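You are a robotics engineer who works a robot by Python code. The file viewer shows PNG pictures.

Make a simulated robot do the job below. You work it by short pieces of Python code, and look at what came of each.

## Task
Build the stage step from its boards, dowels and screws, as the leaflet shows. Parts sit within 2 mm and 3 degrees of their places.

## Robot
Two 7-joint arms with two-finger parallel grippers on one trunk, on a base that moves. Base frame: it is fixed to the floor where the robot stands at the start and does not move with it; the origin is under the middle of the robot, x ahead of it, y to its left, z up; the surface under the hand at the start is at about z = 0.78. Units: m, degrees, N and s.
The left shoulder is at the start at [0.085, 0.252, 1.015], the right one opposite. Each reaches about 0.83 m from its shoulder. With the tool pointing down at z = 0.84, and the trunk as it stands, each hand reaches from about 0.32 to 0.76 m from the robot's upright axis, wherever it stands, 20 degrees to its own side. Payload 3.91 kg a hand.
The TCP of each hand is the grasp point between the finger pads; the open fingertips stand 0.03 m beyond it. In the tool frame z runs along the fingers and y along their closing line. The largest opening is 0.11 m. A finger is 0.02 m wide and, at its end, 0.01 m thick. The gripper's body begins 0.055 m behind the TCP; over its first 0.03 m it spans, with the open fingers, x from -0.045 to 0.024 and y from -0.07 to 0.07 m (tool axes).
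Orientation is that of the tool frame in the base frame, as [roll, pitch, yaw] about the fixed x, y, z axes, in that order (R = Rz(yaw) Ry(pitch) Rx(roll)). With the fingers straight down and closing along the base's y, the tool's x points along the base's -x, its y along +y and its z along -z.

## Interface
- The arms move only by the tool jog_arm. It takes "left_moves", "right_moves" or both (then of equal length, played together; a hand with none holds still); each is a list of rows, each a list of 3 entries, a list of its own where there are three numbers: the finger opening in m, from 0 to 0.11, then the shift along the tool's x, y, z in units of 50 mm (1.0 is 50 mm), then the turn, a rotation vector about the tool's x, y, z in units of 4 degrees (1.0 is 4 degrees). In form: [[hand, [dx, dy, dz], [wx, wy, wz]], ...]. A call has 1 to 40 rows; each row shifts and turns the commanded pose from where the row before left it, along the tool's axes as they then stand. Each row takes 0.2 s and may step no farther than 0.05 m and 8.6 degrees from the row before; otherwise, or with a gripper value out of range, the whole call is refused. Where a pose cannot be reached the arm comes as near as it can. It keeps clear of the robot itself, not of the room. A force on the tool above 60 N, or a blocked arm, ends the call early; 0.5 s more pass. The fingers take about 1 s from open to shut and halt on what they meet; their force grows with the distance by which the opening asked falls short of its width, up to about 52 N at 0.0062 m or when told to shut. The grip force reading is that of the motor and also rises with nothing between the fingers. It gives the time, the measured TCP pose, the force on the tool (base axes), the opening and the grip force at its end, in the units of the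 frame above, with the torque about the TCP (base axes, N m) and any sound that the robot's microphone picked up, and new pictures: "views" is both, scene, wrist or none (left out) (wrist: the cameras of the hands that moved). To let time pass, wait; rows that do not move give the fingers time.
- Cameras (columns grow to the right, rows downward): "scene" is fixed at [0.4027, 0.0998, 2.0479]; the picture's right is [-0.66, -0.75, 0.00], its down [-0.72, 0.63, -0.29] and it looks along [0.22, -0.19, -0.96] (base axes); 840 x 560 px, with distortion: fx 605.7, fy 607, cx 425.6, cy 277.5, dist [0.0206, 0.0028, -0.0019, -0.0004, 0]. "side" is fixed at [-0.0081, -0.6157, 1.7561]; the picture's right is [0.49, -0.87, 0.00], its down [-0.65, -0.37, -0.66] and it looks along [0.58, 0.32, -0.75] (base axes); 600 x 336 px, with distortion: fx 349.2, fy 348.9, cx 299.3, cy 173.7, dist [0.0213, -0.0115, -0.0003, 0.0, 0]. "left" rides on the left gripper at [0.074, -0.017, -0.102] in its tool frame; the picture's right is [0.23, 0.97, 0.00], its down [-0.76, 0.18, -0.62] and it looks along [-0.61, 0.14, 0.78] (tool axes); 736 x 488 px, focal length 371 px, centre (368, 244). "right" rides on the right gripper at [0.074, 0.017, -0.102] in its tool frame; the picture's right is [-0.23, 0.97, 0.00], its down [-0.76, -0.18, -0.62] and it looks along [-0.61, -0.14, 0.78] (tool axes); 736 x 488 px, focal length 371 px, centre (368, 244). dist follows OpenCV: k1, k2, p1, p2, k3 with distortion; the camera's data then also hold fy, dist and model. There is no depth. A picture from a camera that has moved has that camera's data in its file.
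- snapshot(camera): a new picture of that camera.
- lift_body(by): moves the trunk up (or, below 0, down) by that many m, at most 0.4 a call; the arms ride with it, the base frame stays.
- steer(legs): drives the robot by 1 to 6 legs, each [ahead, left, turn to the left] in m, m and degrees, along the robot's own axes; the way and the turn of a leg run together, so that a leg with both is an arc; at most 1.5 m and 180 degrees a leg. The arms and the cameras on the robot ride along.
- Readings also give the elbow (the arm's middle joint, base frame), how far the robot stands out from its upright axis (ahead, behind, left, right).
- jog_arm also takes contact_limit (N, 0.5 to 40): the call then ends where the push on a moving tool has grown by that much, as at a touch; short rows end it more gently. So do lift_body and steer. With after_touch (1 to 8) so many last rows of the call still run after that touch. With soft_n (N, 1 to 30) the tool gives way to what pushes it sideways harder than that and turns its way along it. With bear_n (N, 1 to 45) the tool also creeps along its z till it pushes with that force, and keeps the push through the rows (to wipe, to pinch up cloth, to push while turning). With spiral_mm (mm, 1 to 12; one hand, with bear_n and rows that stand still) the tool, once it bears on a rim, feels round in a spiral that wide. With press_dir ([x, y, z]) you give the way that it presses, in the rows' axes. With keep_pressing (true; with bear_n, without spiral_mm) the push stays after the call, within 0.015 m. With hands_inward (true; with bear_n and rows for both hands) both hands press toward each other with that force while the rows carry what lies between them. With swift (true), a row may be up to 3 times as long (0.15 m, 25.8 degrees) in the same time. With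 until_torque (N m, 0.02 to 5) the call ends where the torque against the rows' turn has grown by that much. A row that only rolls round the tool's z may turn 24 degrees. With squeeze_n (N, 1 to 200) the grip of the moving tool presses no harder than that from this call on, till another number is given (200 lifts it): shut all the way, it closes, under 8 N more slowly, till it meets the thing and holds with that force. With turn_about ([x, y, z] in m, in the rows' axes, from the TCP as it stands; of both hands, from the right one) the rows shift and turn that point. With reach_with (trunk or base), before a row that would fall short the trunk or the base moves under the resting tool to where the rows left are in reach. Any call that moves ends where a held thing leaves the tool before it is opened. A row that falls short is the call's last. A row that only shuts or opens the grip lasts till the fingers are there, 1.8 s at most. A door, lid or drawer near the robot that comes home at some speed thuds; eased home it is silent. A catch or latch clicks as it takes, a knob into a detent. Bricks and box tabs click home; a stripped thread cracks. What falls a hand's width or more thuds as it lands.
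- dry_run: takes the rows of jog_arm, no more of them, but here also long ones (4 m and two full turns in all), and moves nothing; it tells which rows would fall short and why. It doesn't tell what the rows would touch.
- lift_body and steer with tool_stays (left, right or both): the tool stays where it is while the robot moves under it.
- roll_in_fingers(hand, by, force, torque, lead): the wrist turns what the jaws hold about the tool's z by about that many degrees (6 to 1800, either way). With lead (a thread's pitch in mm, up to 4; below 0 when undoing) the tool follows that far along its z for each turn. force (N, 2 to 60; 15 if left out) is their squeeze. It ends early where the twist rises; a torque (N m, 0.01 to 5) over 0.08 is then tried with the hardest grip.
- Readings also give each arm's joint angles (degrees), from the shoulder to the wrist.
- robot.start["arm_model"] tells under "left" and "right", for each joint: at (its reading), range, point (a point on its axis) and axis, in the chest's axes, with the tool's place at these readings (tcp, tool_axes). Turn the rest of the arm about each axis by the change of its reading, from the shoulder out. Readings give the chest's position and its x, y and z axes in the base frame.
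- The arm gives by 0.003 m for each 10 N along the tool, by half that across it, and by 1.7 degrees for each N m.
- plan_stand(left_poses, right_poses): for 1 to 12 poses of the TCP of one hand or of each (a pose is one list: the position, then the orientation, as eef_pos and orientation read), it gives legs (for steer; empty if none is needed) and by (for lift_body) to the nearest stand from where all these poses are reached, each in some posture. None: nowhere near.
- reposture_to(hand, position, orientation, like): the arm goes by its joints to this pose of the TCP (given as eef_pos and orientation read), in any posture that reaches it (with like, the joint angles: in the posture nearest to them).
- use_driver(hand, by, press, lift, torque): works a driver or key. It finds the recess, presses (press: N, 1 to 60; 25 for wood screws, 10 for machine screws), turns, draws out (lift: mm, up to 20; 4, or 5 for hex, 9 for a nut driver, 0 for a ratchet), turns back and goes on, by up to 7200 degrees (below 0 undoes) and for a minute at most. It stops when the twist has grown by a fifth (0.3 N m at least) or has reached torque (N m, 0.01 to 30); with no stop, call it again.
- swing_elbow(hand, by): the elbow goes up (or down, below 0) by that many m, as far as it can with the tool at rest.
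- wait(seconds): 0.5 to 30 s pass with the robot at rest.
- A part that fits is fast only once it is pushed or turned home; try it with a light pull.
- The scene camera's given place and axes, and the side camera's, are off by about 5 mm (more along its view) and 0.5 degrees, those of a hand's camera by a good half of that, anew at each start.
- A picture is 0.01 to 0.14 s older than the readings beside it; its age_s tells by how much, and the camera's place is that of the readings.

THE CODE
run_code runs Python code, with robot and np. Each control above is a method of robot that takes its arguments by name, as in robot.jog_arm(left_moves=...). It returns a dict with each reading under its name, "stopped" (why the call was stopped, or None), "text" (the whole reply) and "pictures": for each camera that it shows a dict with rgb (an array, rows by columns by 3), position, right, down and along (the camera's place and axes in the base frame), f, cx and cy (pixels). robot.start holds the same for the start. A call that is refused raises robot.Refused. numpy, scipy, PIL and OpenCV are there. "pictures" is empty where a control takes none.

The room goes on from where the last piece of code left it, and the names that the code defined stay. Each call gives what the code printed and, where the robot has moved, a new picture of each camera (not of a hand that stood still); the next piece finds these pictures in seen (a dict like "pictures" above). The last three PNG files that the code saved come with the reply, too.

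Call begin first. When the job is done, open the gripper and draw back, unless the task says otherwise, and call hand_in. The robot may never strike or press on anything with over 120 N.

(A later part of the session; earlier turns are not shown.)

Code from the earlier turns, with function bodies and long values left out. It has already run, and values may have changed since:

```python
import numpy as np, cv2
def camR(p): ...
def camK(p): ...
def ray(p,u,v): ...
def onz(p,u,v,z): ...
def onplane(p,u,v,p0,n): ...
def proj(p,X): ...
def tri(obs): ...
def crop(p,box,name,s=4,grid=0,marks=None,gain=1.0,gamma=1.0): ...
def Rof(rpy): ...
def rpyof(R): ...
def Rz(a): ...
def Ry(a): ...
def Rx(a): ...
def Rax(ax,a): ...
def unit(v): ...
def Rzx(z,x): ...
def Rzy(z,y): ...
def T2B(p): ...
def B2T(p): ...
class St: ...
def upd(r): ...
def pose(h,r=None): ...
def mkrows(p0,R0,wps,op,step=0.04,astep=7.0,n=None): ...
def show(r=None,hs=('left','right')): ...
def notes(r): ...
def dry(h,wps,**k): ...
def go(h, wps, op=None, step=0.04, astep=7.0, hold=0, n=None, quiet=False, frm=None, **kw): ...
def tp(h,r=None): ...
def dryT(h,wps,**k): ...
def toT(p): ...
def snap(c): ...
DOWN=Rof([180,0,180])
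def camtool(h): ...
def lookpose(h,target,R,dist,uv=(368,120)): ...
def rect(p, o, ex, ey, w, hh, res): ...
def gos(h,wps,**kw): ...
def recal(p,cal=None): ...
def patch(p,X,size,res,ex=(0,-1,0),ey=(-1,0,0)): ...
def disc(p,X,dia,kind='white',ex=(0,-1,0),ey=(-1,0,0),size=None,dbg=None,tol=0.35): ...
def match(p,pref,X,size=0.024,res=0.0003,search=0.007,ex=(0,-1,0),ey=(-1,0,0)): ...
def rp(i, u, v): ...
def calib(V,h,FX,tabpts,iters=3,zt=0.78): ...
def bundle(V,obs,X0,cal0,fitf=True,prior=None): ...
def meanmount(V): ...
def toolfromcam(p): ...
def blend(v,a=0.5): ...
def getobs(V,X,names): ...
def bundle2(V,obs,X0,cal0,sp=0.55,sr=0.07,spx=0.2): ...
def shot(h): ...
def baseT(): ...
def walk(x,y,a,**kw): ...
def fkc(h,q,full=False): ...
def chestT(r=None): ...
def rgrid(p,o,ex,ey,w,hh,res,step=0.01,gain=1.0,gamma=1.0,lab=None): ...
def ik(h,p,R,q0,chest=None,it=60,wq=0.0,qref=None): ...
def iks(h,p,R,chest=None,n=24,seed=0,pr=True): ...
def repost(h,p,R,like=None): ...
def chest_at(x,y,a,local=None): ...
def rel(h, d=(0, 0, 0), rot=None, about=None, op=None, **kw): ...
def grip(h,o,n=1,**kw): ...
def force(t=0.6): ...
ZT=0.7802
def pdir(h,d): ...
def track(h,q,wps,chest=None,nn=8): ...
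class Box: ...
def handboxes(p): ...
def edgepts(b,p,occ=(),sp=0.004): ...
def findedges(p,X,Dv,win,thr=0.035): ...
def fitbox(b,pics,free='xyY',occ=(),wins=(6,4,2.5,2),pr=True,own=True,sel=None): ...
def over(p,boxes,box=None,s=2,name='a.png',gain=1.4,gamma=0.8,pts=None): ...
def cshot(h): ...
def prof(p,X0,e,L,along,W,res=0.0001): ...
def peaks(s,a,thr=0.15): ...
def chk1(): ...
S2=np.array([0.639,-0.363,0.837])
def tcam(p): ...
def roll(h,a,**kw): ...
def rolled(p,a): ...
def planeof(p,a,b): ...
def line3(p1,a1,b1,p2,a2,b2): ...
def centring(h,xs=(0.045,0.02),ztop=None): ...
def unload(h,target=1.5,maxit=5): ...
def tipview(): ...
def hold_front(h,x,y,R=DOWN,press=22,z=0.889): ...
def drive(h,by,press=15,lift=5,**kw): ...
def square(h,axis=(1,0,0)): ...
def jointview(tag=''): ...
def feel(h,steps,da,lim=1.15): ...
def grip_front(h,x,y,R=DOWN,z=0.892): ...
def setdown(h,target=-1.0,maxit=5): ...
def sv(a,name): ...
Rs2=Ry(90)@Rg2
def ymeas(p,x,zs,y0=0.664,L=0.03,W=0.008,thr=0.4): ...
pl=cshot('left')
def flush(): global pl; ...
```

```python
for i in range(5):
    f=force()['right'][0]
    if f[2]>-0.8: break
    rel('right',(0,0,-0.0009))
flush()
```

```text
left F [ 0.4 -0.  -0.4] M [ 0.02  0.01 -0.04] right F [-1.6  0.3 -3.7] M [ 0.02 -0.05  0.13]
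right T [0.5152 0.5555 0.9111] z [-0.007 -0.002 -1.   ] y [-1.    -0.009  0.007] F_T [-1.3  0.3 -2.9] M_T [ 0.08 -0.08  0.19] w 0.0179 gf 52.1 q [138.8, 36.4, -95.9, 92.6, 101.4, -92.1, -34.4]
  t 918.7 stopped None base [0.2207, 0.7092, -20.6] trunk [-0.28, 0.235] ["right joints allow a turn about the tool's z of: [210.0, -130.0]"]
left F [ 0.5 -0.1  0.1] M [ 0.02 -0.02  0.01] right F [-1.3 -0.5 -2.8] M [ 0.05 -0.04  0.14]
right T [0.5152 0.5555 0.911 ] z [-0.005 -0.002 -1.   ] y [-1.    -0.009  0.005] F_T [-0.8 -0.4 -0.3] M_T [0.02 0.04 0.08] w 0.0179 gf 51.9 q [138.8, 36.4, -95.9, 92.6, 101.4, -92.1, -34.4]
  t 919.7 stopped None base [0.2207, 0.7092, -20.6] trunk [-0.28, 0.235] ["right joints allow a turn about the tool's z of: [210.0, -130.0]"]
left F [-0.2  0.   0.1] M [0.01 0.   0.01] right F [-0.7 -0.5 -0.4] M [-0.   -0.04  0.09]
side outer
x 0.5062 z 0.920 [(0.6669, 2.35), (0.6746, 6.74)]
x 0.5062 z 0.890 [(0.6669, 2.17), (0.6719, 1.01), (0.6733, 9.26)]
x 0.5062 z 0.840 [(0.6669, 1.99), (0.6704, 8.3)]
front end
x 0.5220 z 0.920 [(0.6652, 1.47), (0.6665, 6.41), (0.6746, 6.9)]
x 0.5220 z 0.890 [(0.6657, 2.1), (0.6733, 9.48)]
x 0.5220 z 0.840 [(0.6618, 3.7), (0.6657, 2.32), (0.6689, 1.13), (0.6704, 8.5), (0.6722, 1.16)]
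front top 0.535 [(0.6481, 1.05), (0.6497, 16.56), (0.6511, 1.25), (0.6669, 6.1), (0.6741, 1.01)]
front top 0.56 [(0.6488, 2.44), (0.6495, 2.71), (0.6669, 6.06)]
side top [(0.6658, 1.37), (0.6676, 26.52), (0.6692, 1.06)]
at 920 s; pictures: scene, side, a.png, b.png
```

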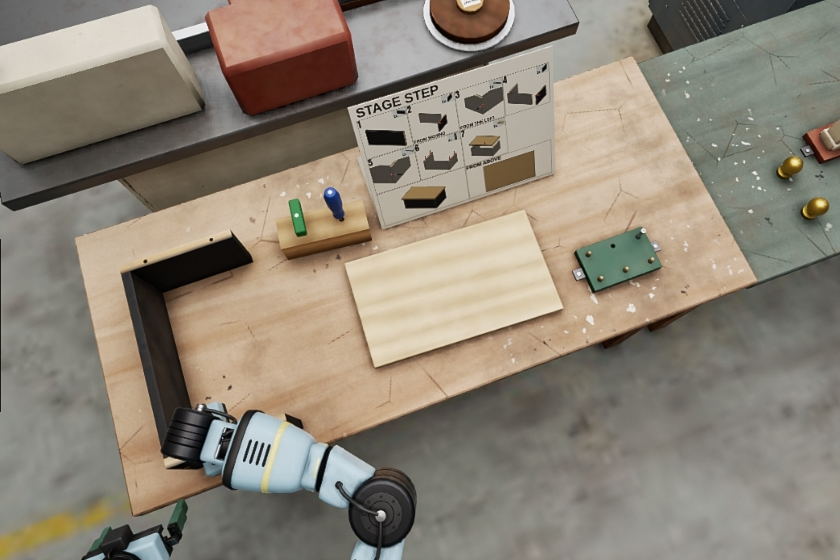

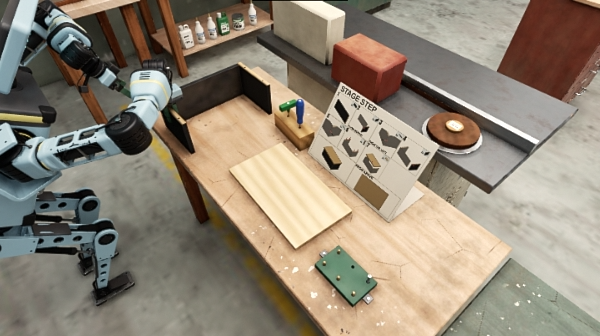

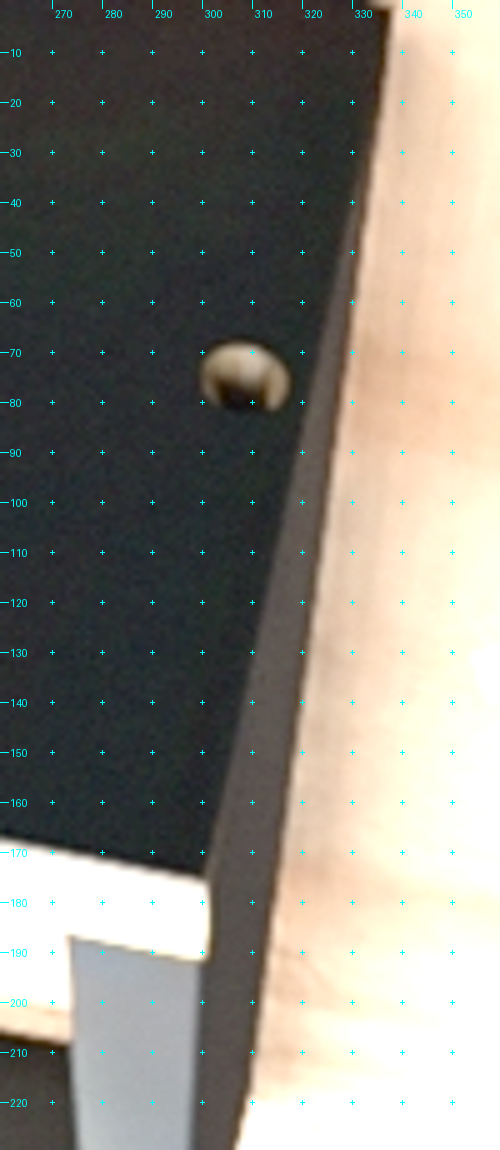

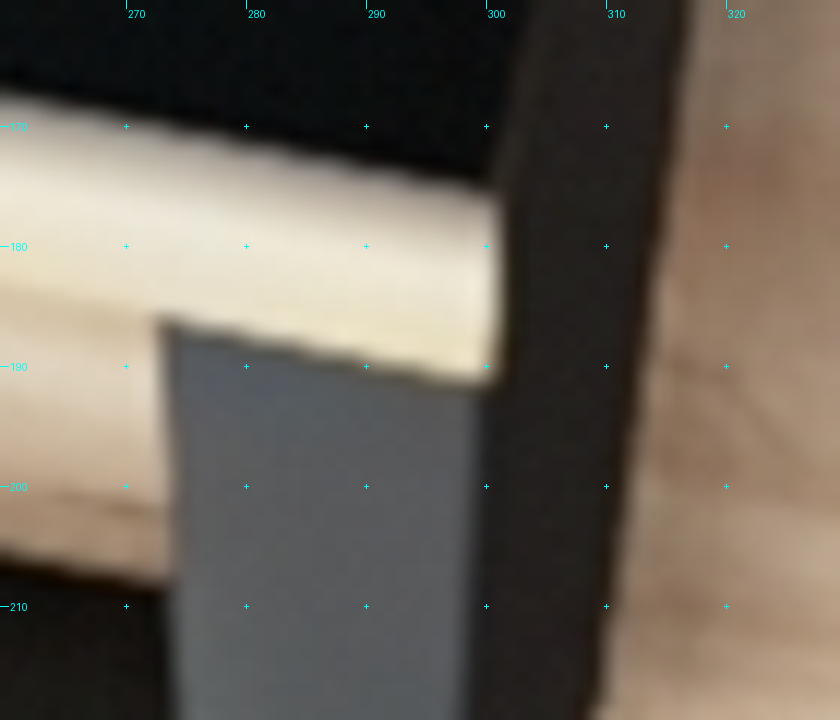

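```python
grip('right',0.022,n=4)
grip('right',0.06,n=3)
rel('right',(0,0,0.09),step=0.02)
pl=cshot('left')
print('side outer'); ymeas(pl,0.505,(0.92,0.89,0.84),L=0.014,y0=0.668,thr=1)
for x in(0.535,0.56):
    s,a=prof(pl,np.array([x,0.66,0.9303]),(0,1,0),0.03,(1,0,0),0.015); print('front top',x,[(round(0.66+u,4),g) for u,g in peaks(s,a,1)])
pr=cshot('right')
B3=Box([0.018,0.220,0.150],[0.5135,0.557,ZT+0.075],Rz(0.3))
BF=Box([0.364,0.018,0.150],[0.522+0.182,0.6587,ZT+0.075],Rz(0.18))
B3=fitbox(B3,[pl,pr],'xyY',occ=[BF]); BF=fitbox(BF,[pl,pr],'yY',occ=[B3])
over(pl,[B3,BF],name='a.png'); over(pr,[B3,BF],name='b.png')
```

```text
right T [0.5141 0.5565 0.91  ] z [-0.005 -0.002 -1.   ] y [-1.    -0.009  0.005] F_T [0.9 0.1 0.4] M_T [0.01 0.01 0.  ] w 0.0216 gf 0.0 q [138.7, 36.4, -95.9, 92.7, 101.3, -92.1, -34.4]
  t 921.7 stopped None base [0.2207, 0.7092, -20.6] trunk [-0.28, 0.235] ['left_mean force: [-0.1, 0.06, 0.01]', 'right_mean force: [0.13, -0.05, 0.02]', "right joints allow a turn about the tool's z of: [210.0, -130.0]"]
right T [0.5141 0.5565 0.91  ] z [-0.005 -0.002 -1.   ] y [-1.    -0.009  0.005] F_T [-0.2 -0.5 -0.5] M_T [-0.    0.01 -0.02] w 0.0597 gf 0.0 q [138.7, 36.4, -95.9, 92.7, 101.3, -92.1, -34.4]
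  t 922.9 stopped None base [0.2207, 0.7092, -20.6] trunk [-0.28, 0.235] ['left_mean force: [0.45, 0.08, 0.23]', 'right_mean force: [-0.17, -0.03, -0.08]', "right joints allow a turn about the tool's z of: [210.0, -130.0]"]
right T [0.5146 0.5561 1.0004] z [-0.007 -0.002 -1.   ] y [-1.    -0.009  0.007] F_T [-0.7  0.7  0.8] M_T [-0.   -0.02 -0.03] w 0.0597 gf 0.1 q [146.8, 33.7, -93.2, 86.0, 107.8, -100.5, -37.0]
  t 924.4 stopped None base [0.2207, 0.7092, -20.6] trunk [-0.28, 0.235] ["right joints allow a turn about the tool's z of: [220.0, -130.0]"]
side outer
x 0.5050 z 0.920 [(0.667, 2.07), (0.6746, 6.03)]
x 0.5050 z 0.890 [(0.667, 2.09), (0.6734, 9.3)]
x 0.5050 z 0.840 [(0.667, 1.94), (0.6689, 1.01), (0.6705, 8.43)]
front top 0.535 [(0.6481, 1.15), (0.6497, 16.7), (0.6512, 1.17), (0.6669, 5.49)]
front top 0.56 [(0.6487, 1.83), (0.6495, 1.93), (0.6499, 1.96), (0.6669, 5.46), (0.6741, 1.22)]
Box d [0.018 0.22  0.15 ] c [0.5136 0.5572 0.8552] rpy [0.   0.   0.58] n 131 med 0.12 inl 0.92 sd {'x': 0.02, 'y': 0.02, 'Y': 0.01}
Box d [0.364 0.018 0.15 ] c [0.704  0.6591 0.8552] rpy [0.  0.  0.5] n 130 med 0.25 inl 0.89 sd {'y': 0.05, 'Y': 0.02}
at 924 s; pictures: scene, right, side, a.png, b.png
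```

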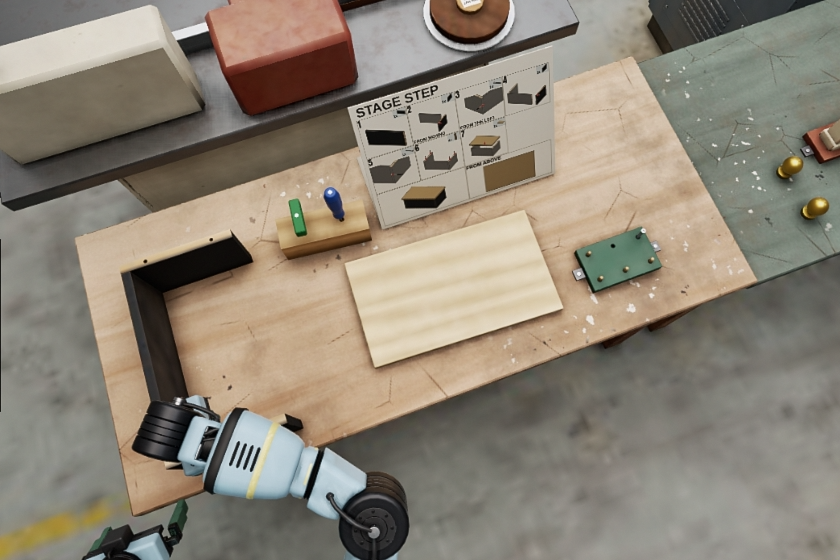

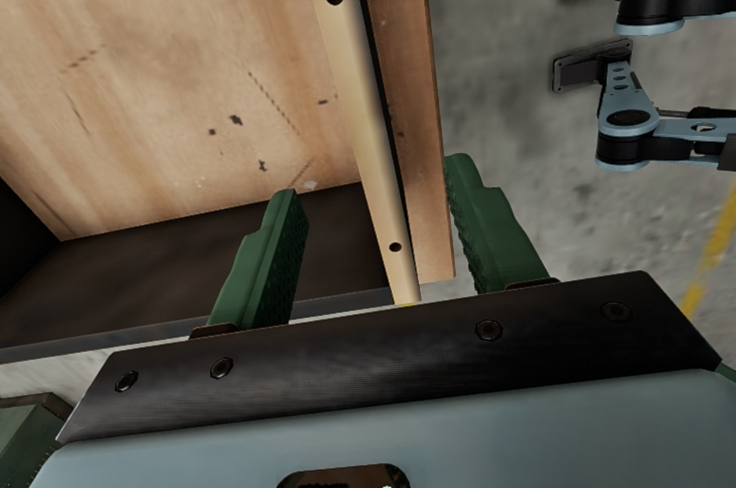

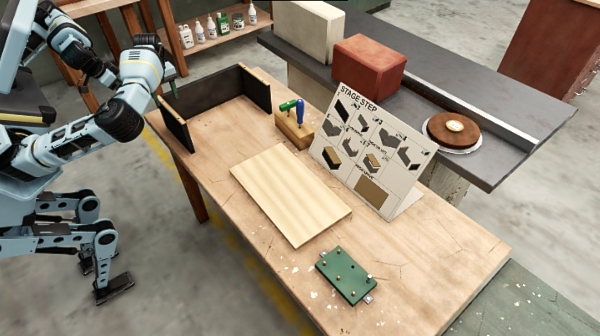

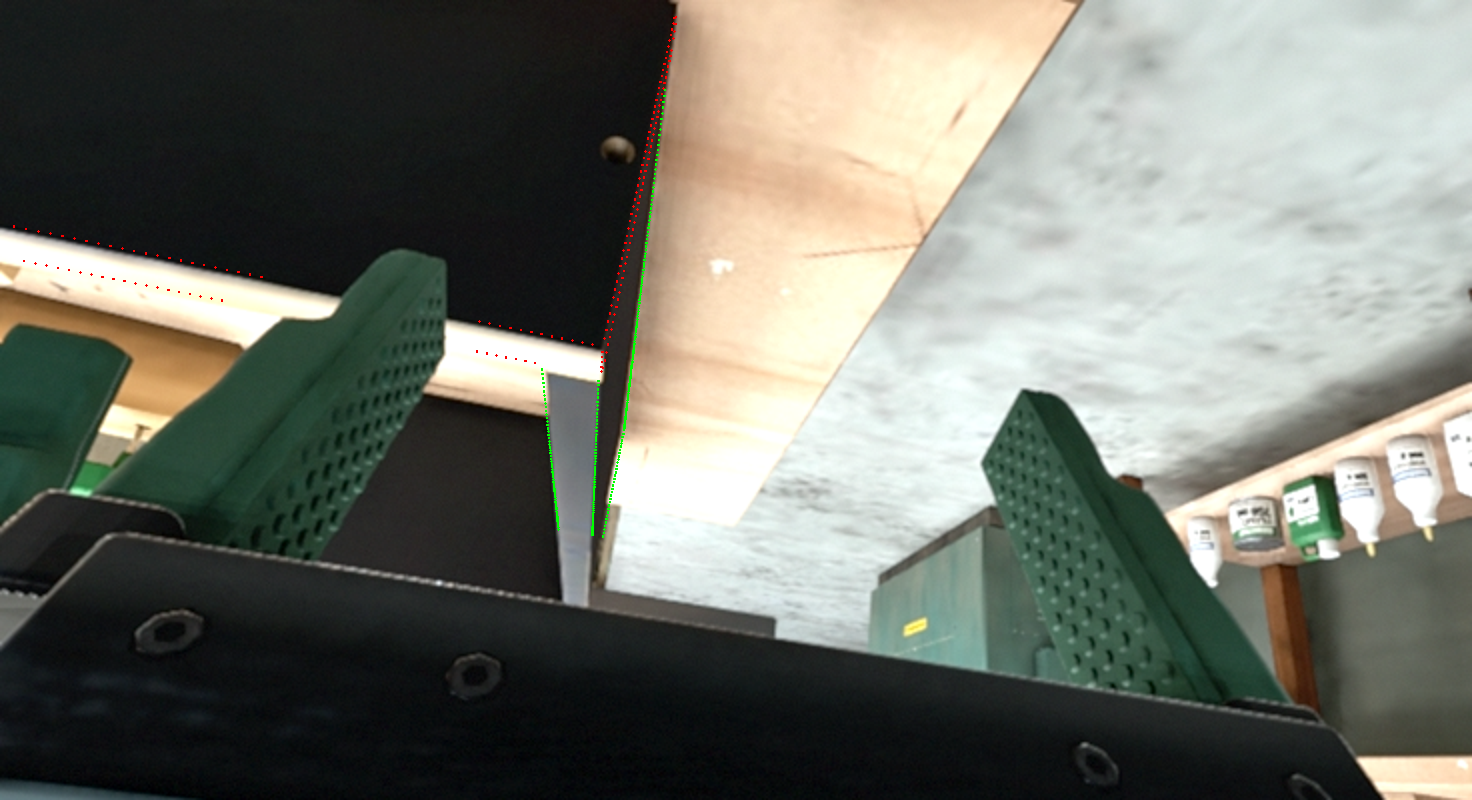

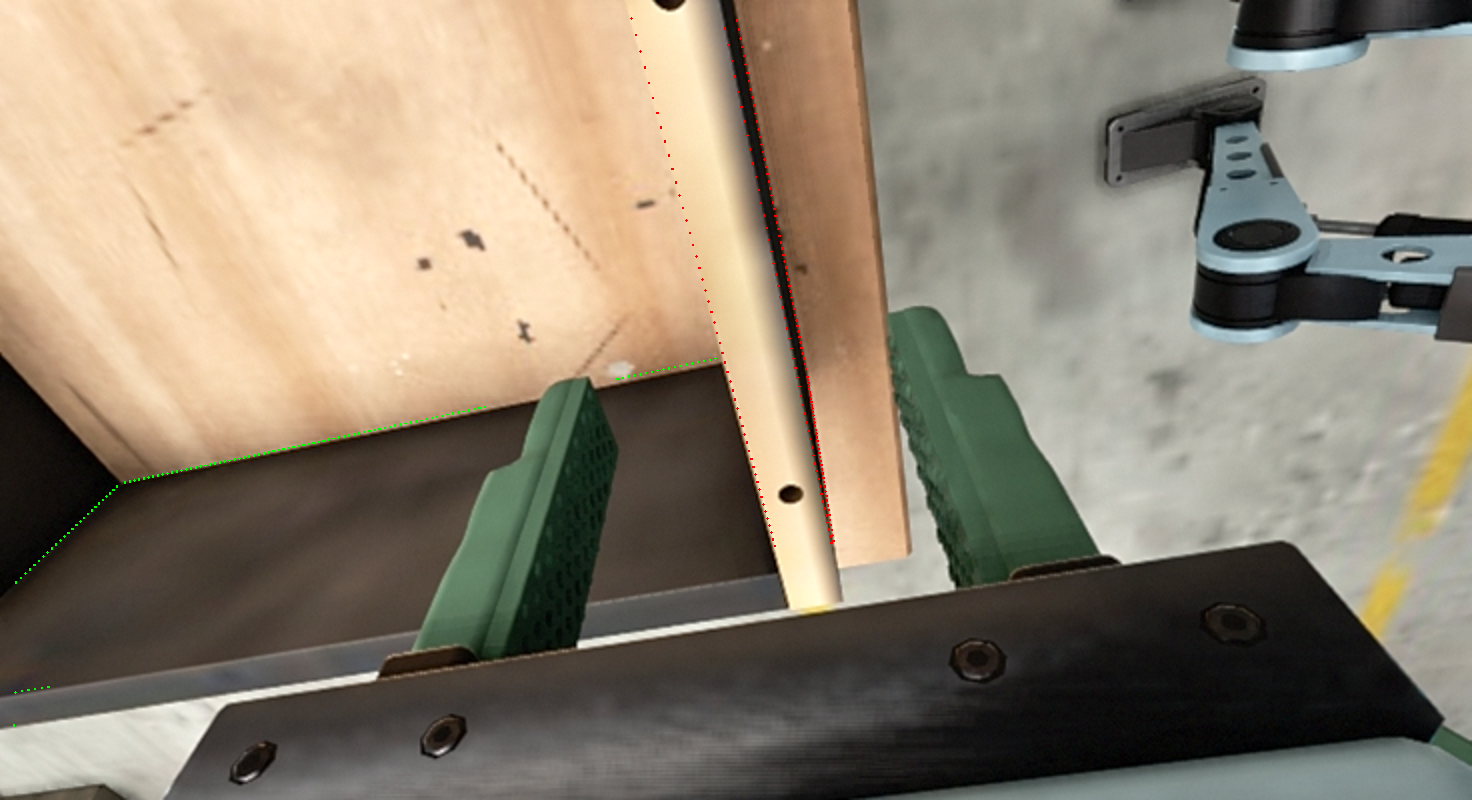

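```python
b=baseT()
gos('left',[(np.array([0.39,0.82,1.04]),Ry(-15)@DOWN),(np.array([b[0]+0.44,b[1]+0.22,1.06]),DOWN)])
gos('right',[(np.array([0.50,0.54,1.06]),Rs2),(np.array([b[0]+0.46,b[1]-0.26,1.06]),DOWN)])
walk(-0.05,-0.42,0)
show()
```

```text
left T [0.39   0.9601 1.0602] z [ 0.     0.003 -1.   ] y [0.002 1.    0.003] F_T [ 0.  -0.9  0.2] M_T [-0.02 -0.01  0.01] w 0.1099 gf 0.2 q [149.4, 46.1, -79.5, 108.8, 116.7, -110.3, 68.8]
  t 926.5 stopped None base [0.2207, 0.7091, -20.6] trunk [-0.28, 0.235] ["left joints allow a turn about the tool's z of: [240.0, -110.0]"]
right T [0.4109 0.4815 1.0599] z [ 0.005 -0.002 -1.   ] y [ 0.003  1.    -0.002] F_T [0.6 0.2 0.3] M_T [ 0.02 -0.02 -0.01] w 0.0597 gf 0.1 q [162.1, 51.0, -96.3, 105.0, 118.7, -105.6, 57.1]
  t 929.9 stopped None base [0.2207, 0.7092, -20.6] trunk [-0.275, 0.239] ["right joints allow a turn about the tool's z of: [110.0, -230.0]"]
base [-0.0428 -0.4256  0.9   ] None []
left T [ 0.3881 -0.203   1.061 ] z [-0.     0.005 -1.   ] y [-0.007  1.     0.005] F_T [-0.2  0.   0. ] M_T [-0.   -0.02  0.03] w 0.1099 gf 0.1 q [150.2, 45.8, -79.1, 108.3, 117.1, -110.9, 68.9]
right T [ 0.4122 -0.6814  1.0602] z [ 0.    -0.002 -1.   ] y [-0.009  1.    -0.002] F_T [-0.7 -1.3 -0.7] M_T [-0.03  0.01 -0.03] w 0.0597 gf 0.1 q [162.1, 51.0, -96.3, 105.0, 118.7, -105.6, 56.9]
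  t 940.4 stopped None base [-0.1925, -0.382, -20.1] trunk [-0.275, 0.239] []
at 940 s; pictures: scene, right, left, side
```

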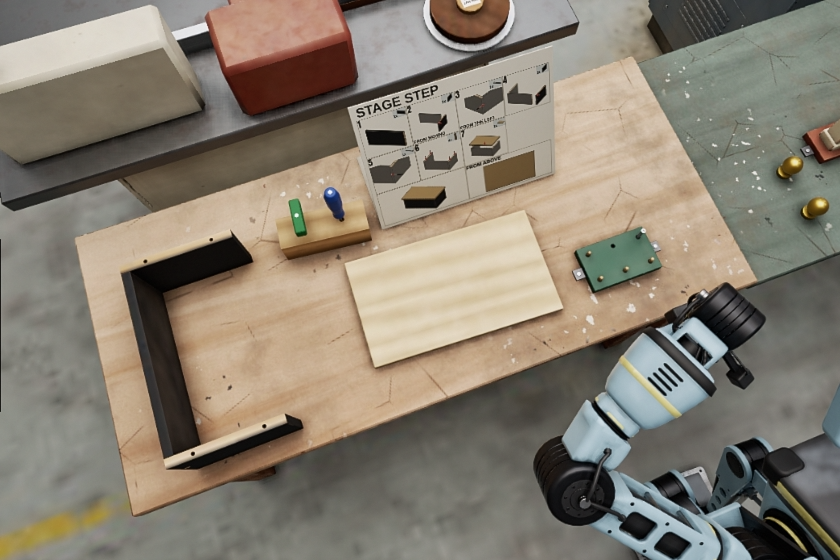

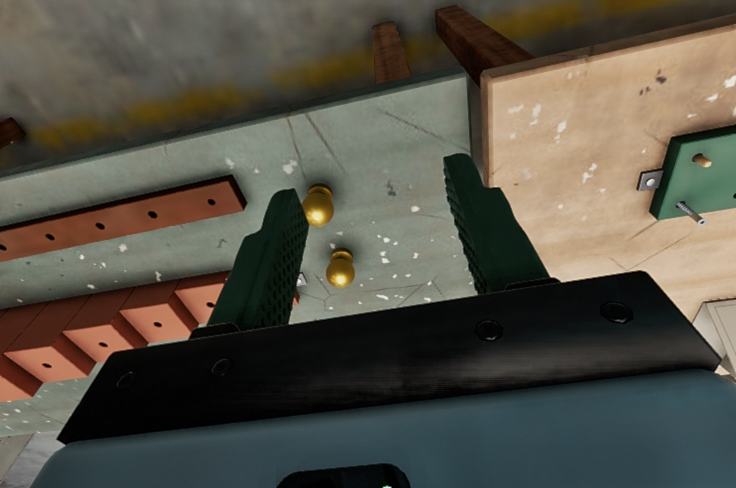

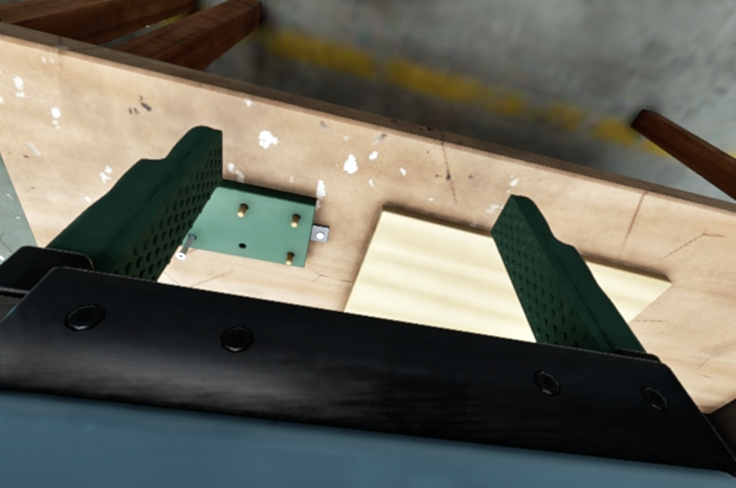

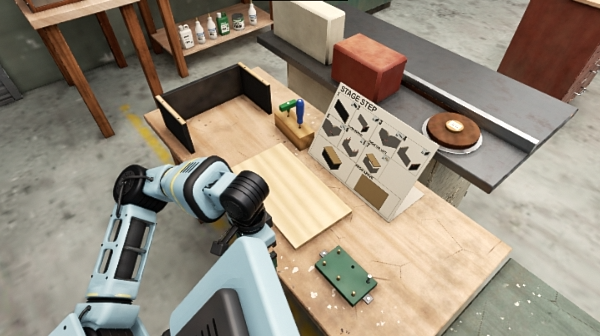

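```python
walk(0.11,-0.44,0)
print(S2)
S=np.array([0.639,-0.363,0.837])
V=[]
for d in([-0.03,0.03,0.09],[0.0,-0.02,0.08],[0,0,0.065]):
    gos('left',[(S+d,DOWN)],op=0.03,quiet=True); V.append(cshot('left'))
show(hs=('left',))
ims=[]
for p in V:
    u,v=proj(p,S)[0]; print(u,v); ims.append(np.array(crop(p,(int(u)-35,int(v)-60,int(u)+35,int(v)+30),None,6,grid=10,marks=[(u,v)])))
sv(np.hstack(ims),'a.png')
```

```text
base [ 0.1062 -0.4354  0.1   ] None []
[ 0.639 -0.363  0.837]
left T [ 0.639  -0.364   0.9039] z [ 0.003 -0.004 -1.   ] y [ 0.005  1.    -0.003] F_T [ 0.3 -0.6 -0.3] M_T [ 0.    0.   -0.01] w 0.0303 gf 0.0 q [134.4, 22.7, -88.5, 92.2, 98.8, -94.5, 69.6]
  t 945.2 stopped None base [-0.0566, -0.4448, -20.9] trunk [-0.27, 0.244] ["left joints allow a turn about the tool's z of: [240.0, -100.0]"]
303.34224920412186 166.61626813258545
409.634406211736 145.79270930182287
371.6953395469105 145.5445501876227
at 945 s; pictures: scene, right, left, side, a.png
```

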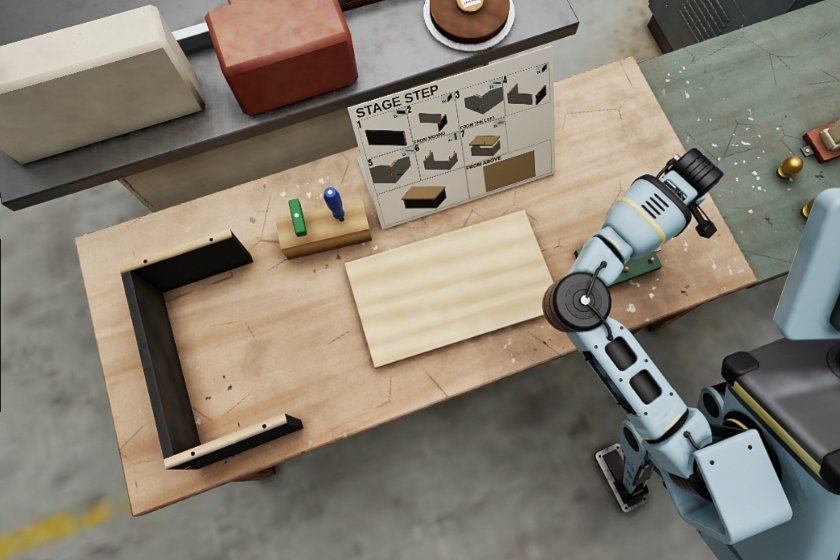

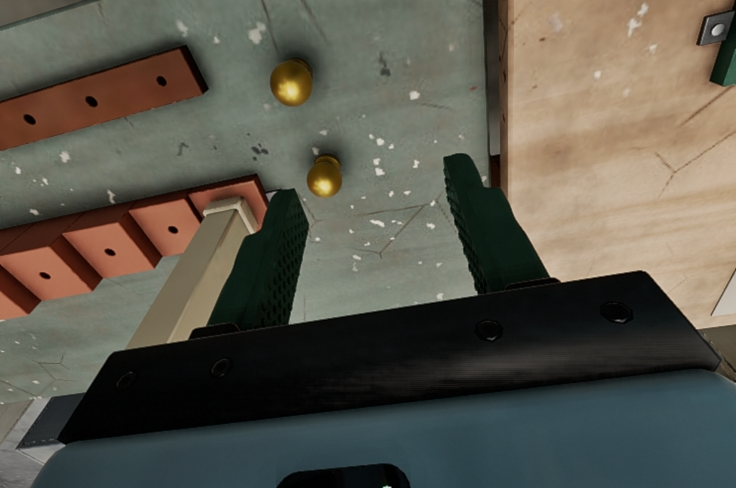

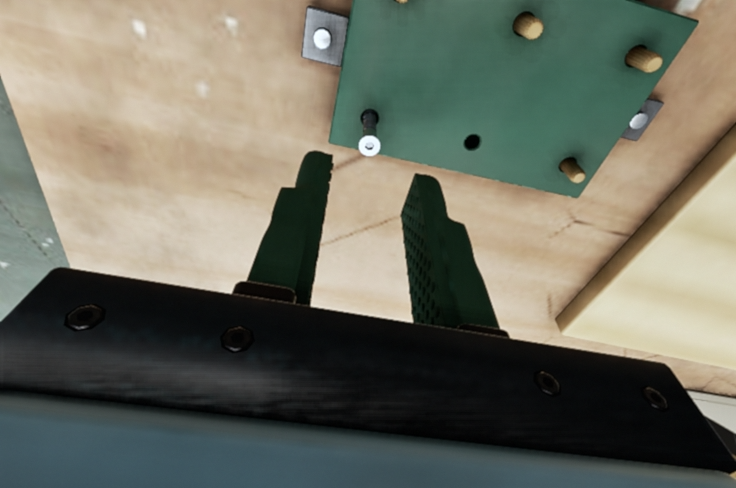

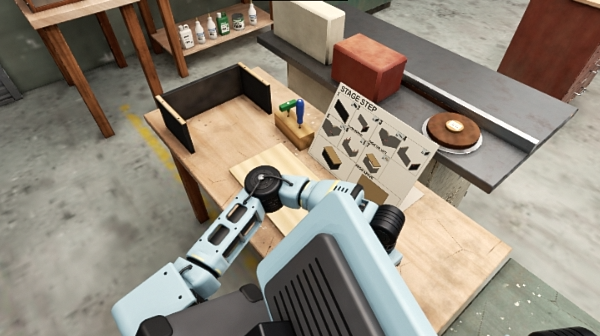

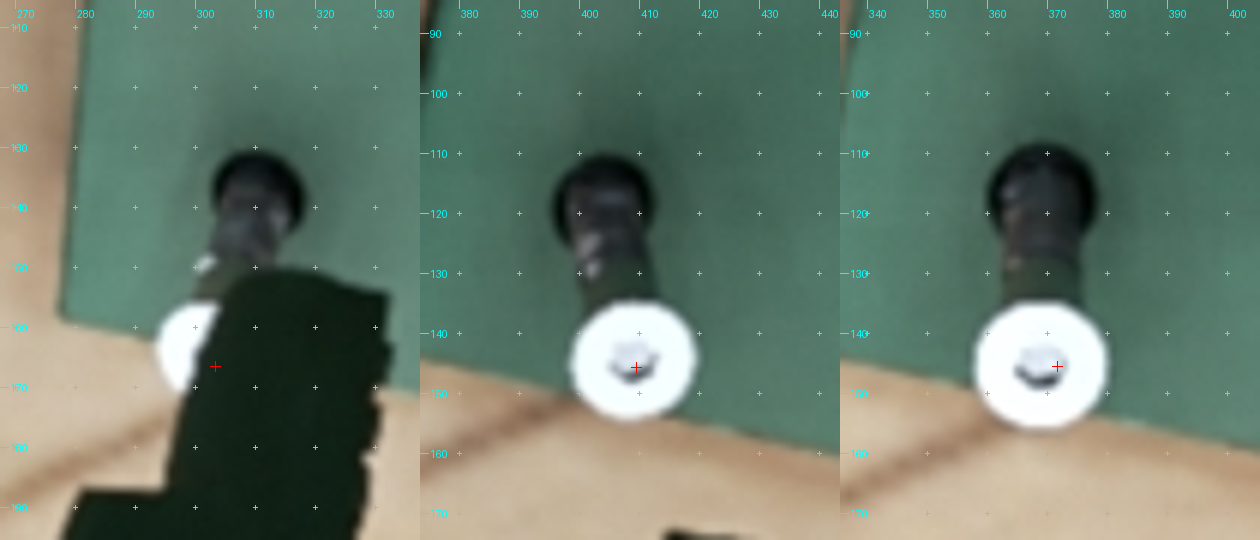

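```python
for p in V[1:]:
    o=disc(p,S,0.0105,'white'); print(o)
    t=tcam(p); print('tool',onplane(t,o[0][0],o[0][1],(0,0,p['tool'][0][2]-0.837),(0,0,1)))
Sx=np.array([0.6387,-0.3637,0.837])
gos('left',[(Sx+[0,0,0.036],DOWN)],step=0.01)
p=cshot('left'); o=disc(p,Sx,0.0105,'white'); print(o)
t=tcam(p); print('tool',onplane(t,o[0][0],o[0][1],(0,0,p['tool'][0][2]-0.837),(0,0,1)))
sv(crop(p,(280,100,460,300),None,5,grid=10,gain=1.3,gamma=0.8),'a.png')
```

```text
(array([409.1001, 144.9091]), np.float64(0.010391159142443358), array([ 0.6386, -0.3634,  0.837 ]))
tool [-0.0006  0.0207  0.0794]
(array([368.9684, 145.6966]), np.float64(0.01037222923368571), array([ 0.6394, -0.3642,  0.837 ]))
tool [ 0.0001 -0.0003  0.0658]
left T [ 0.6385 -0.3604  0.8733] z [ 0.    -0.003 -1.   ] y [-0.005  1.    -0.003] F_T [-0.5 -0.2 -0.6] M_T [-0.    0.04 -0.01] w 0.0303 gf 0.1 q [131.7, 23.2, -90.7, 93.4, 96.3, -91.5, 70.4]
  t 946.4 stopped None base [-0.0565, -0.4447, -20.9] trunk [-0.27, 0.244] ["left joints allow a turn about the tool's z of: [240.0, -100.0]"]
(array([364.5912, 176.8722]), np.float64(0.010328830594668463), array([ 0.6385, -0.3633,  0.837 ]))
tool [ 0.0001 -0.0021  0.0351]
at 946 s; pictures: scene, left, side, a.png
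```

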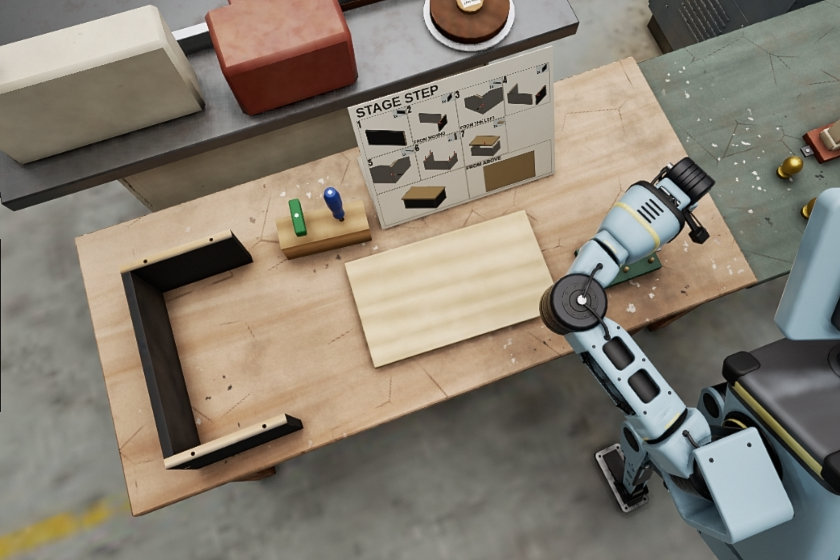

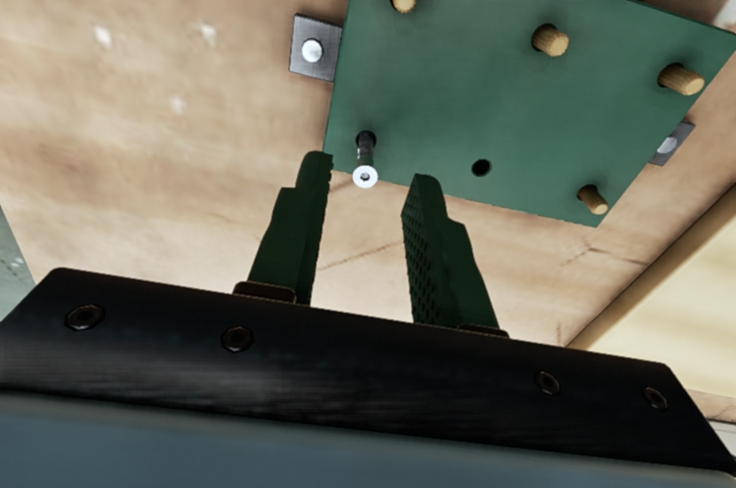

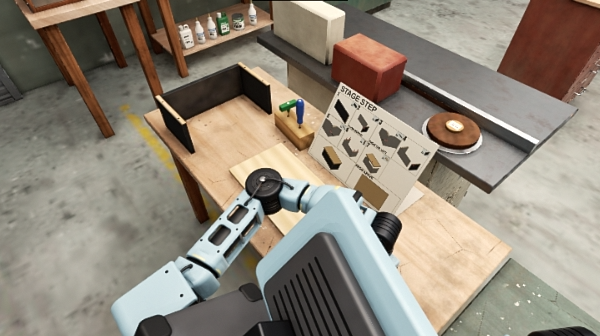

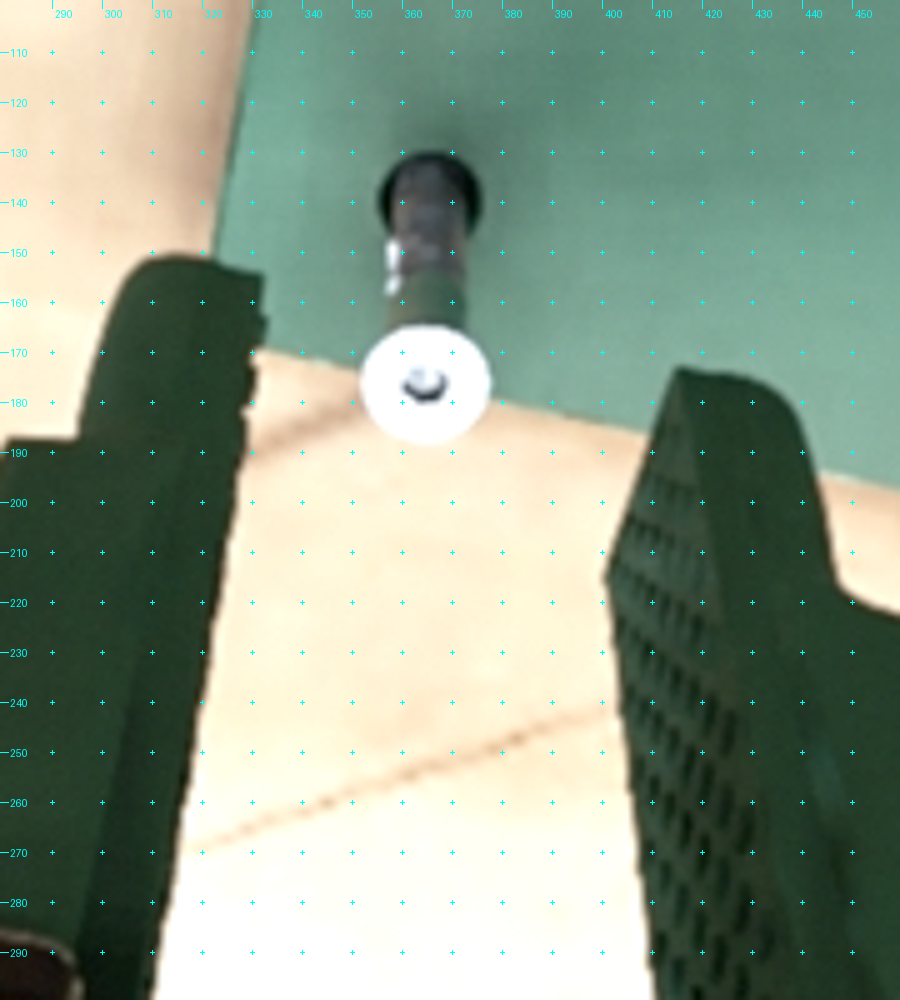

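```python
print('hole',onz(p,365.3,140,0.802))
rel('left',(0,-0.002,-0.017),step=0.006,contact_limit=3)
p=cshot('left'); o=disc(p,Sx,0.0105,'white'); print(o)
t=tcam(p); e=onplane(t,o[0][0],o[0][1],(0,0,p['tool'][0][2]-0.837),(0,0,1)); print('tool',e)
sv(crop(p,(280,100,460,300),None,5,grid=10,gain=1.3,gamma=0.8),'a.png')
if abs(e[0])<0.0012 and abs(e[1])<0.0012:
    grip('left',0.014,n=3)
    grip('left',0.0,squeeze_n=35)
    force()
    p=cshot('left'); sv(crop(p,(280,100,460,300),None,5,grid=10,gain=1.3,gamma=0.8),'b.png')
```

```text
hole [ 0.638  -0.3636  0.802 ]
left T [ 0.6402 -0.3641  0.8541] z [ 0.    -0.003 -1.   ] y [-0.005  1.    -0.003] F_T [-0.8  0.1  0.4] M_T [0.01 0.04 0.  ] w 0.0303 gf 0.0 q [130.0, 22.8, -91.4, 93.3, 94.6, -90.1, 70.6]
  t 947.6 stopped None base [-0.0565, -0.4447, -20.9] trunk [-0.27, 0.244] ["left joints allow a turn about the tool's z of: [240.0, -100.0]"]
(array([372.0478, 199.5331]), np.float64(0.01015338121820996), array([ 0.6385, -0.3638,  0.837 ]))
tool [0.0012 0.0006 0.0174]
left T [ 0.6402 -0.3642  0.8541] z [ 0.    -0.003 -1.   ] y [-0.005  1.    -0.003] F_T [-0.3 -0.1 -0.5] M_T [0.02 0.02 0.  ] w 0.0143 gf 0.1 q [130.0, 22.8, -91.4, 93.3, 94.6, -90.1, 70.6]
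  t 948.6 stopped None base [-0.0565, -0.4447, -20.9] trunk [-0.27, 0.244] ['left_mean force: [-0.2, 0.02, -0.51]', 'right_mean force: [-0.08, 0.15, 0.07]', "left joints allow a turn about the tool's z of: [240.0, -100.0]"]
left T [ 0.6401 -0.3642  0.8541] z [ 0.    -0.003 -1.   ] y [-0.005  1.    -0.003] F_T [-0.2 -0.2 -0.4] M_T [-0.02  0.02 -0.02] w 0.0083 gf 37.3 q [130.0, 22.8, -91.4, 93.3, 94.6, -90.1, 70.6]
  t 949.4 stopped None base [-0.0565, -0.4447, -20.9] trunk [-0.27, 0.244] ['left_mean force: [0.18, -0.37, -0.22]', 'right_mean force: [-0.14, -0.05, -0.25]', "left joints allow a turn about the tool's z of: [240.0, -100.0]"]
left F [ 0.  -0.3  0.1] M [-0.03 -0.    0.01] right F [-0.1  0.1 -0.1] M [-0.01 -0.03  0.01]
at 950 s; pictures: scene, left, side, a.png, b.png
```

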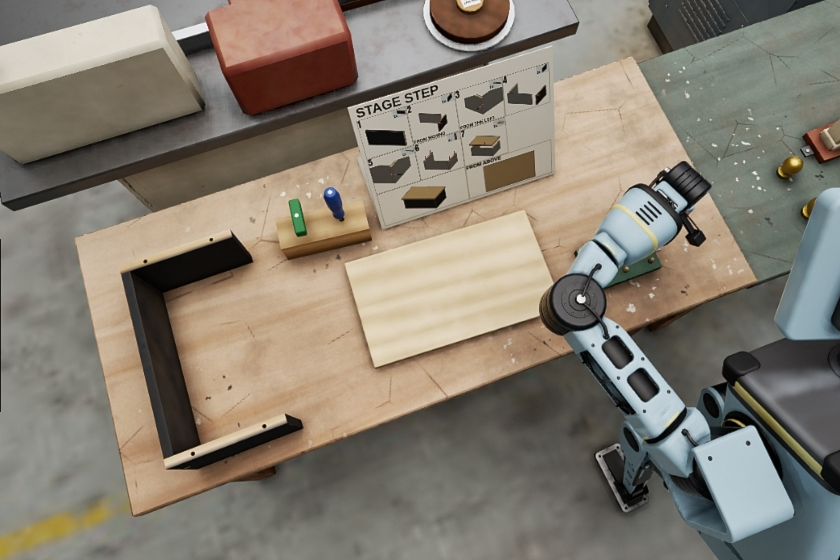

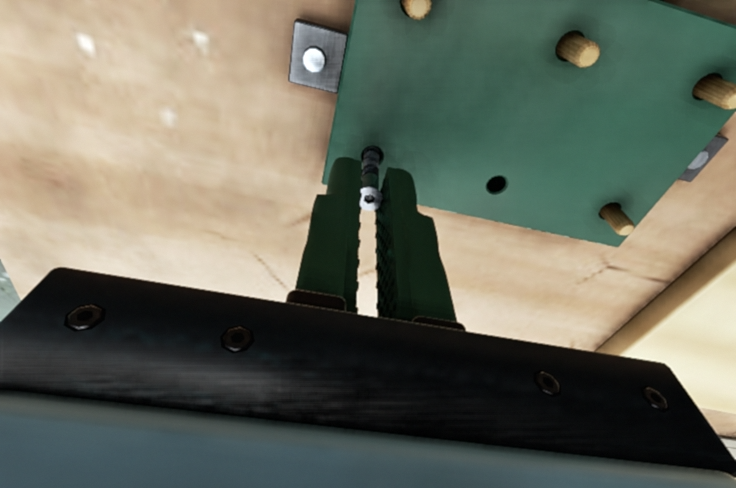

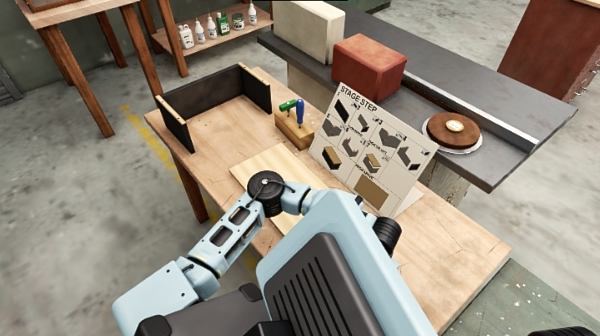

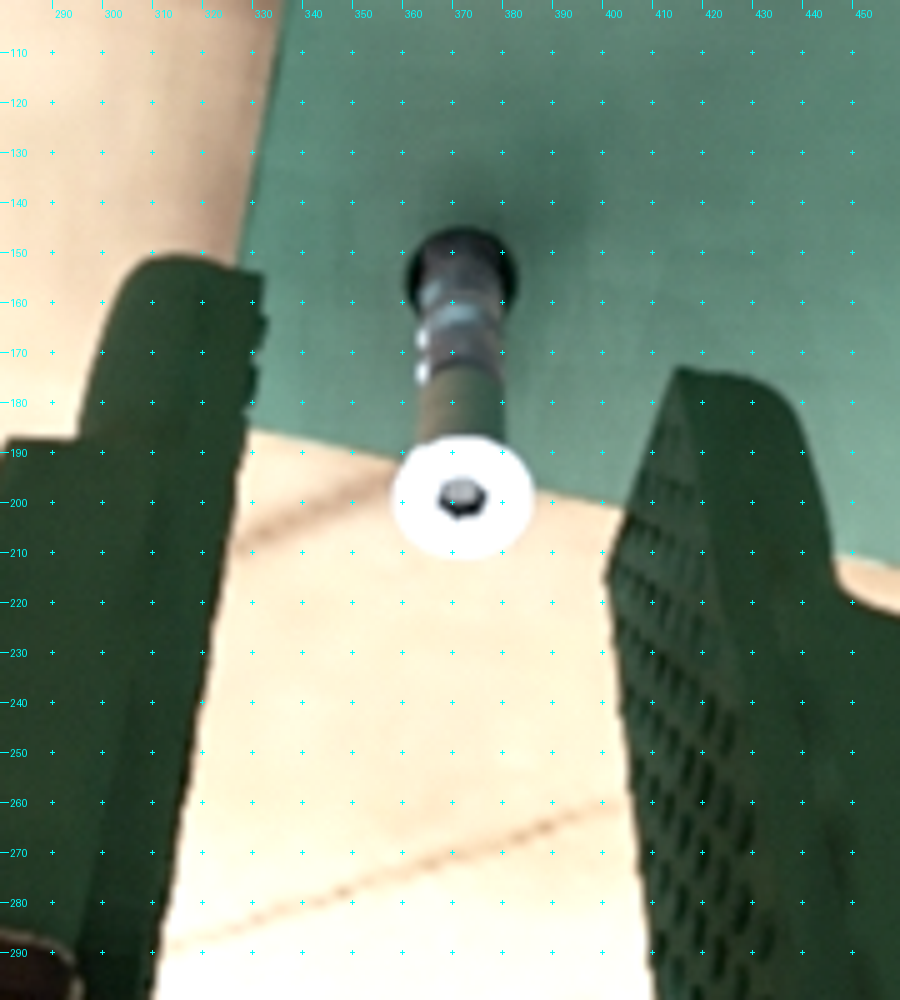

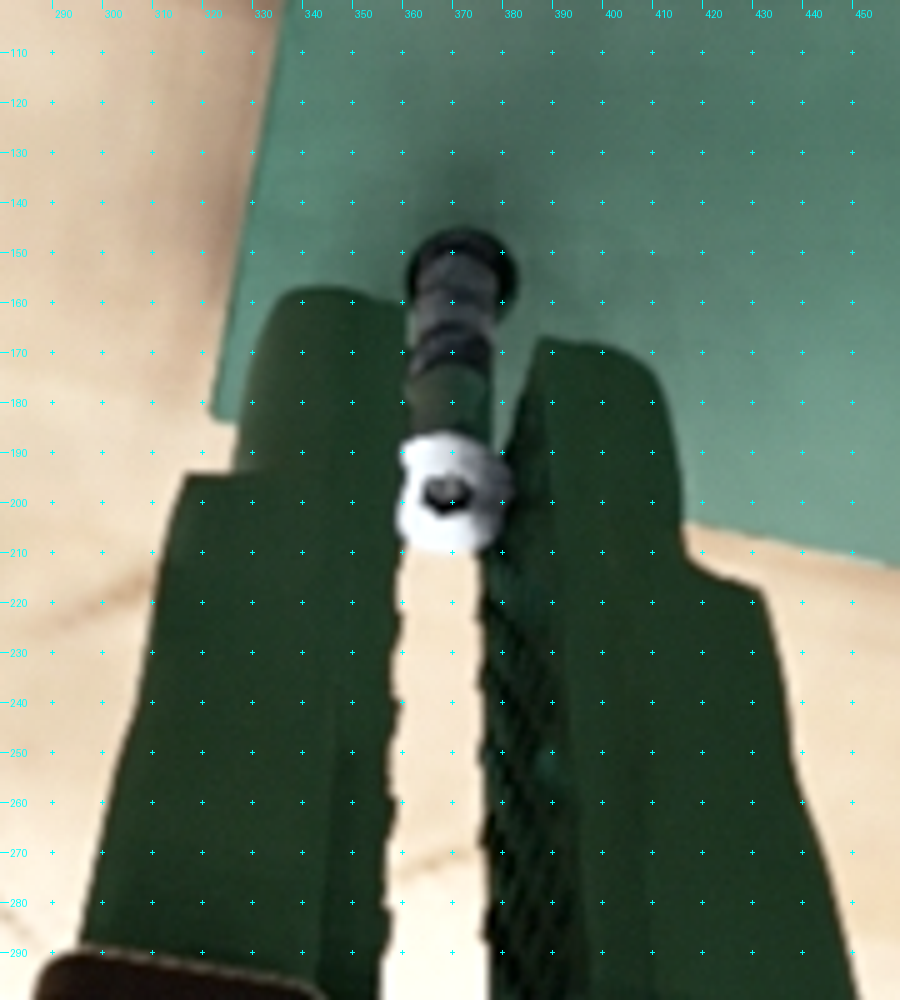

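```python
rel('left',(0,0,0.03),step=0.006)
rel('left',(-0.04,0.04,0.12),step=0.03)
p=cshot('left'); t=tcam(p)
axis=np.array([[0.001,0,z] for z in(0.0175,0.03,0.05,0.0675)])
sv(crop(p,(320,100,430,230),None,8,grid=10,gain=1.3,gamma=0.8,marks=proj(t,axis)),'a.png')
```

```text
left T [ 0.6408 -0.3639  0.8842] z [ 0.    -0.003 -1.   ] y [-0.005  1.    -0.003] F_T [-0.3 -0.7  0.1] M_T [ 0.02 -0.02 -0.01] w 0.0083 gf 36.9 q [132.2, 22.6, -89.3, 92.5, 96.9, -93.0, 70.3]
  t 951.3 stopped None base [-0.0565, -0.4447, -20.9] trunk [-0.27, 0.244] ["left joints allow a turn about the tool's z of: [240.0, -100.0]"]
left T [ 0.6    -0.3222  1.0057] z [ 0.    -0.002 -1.   ] y [-0.005  1.    -0.002] F_T [ 0.3  0.9 -0.4] M_T [-0.    0.01  0.01] w 0.0083 gf 37.0 q [144.6, 29.0, -83.3, 97.3, 109.4, -103.2, 71.8]
  t 953.4 stopped None base [-0.0565, -0.4447, -20.9] trunk [-0.27, 0.244] ["left joints allow a turn about the tool's z of: [240.0, -110.0]"]
at 953 s; pictures: scene, left, side, a.png
```

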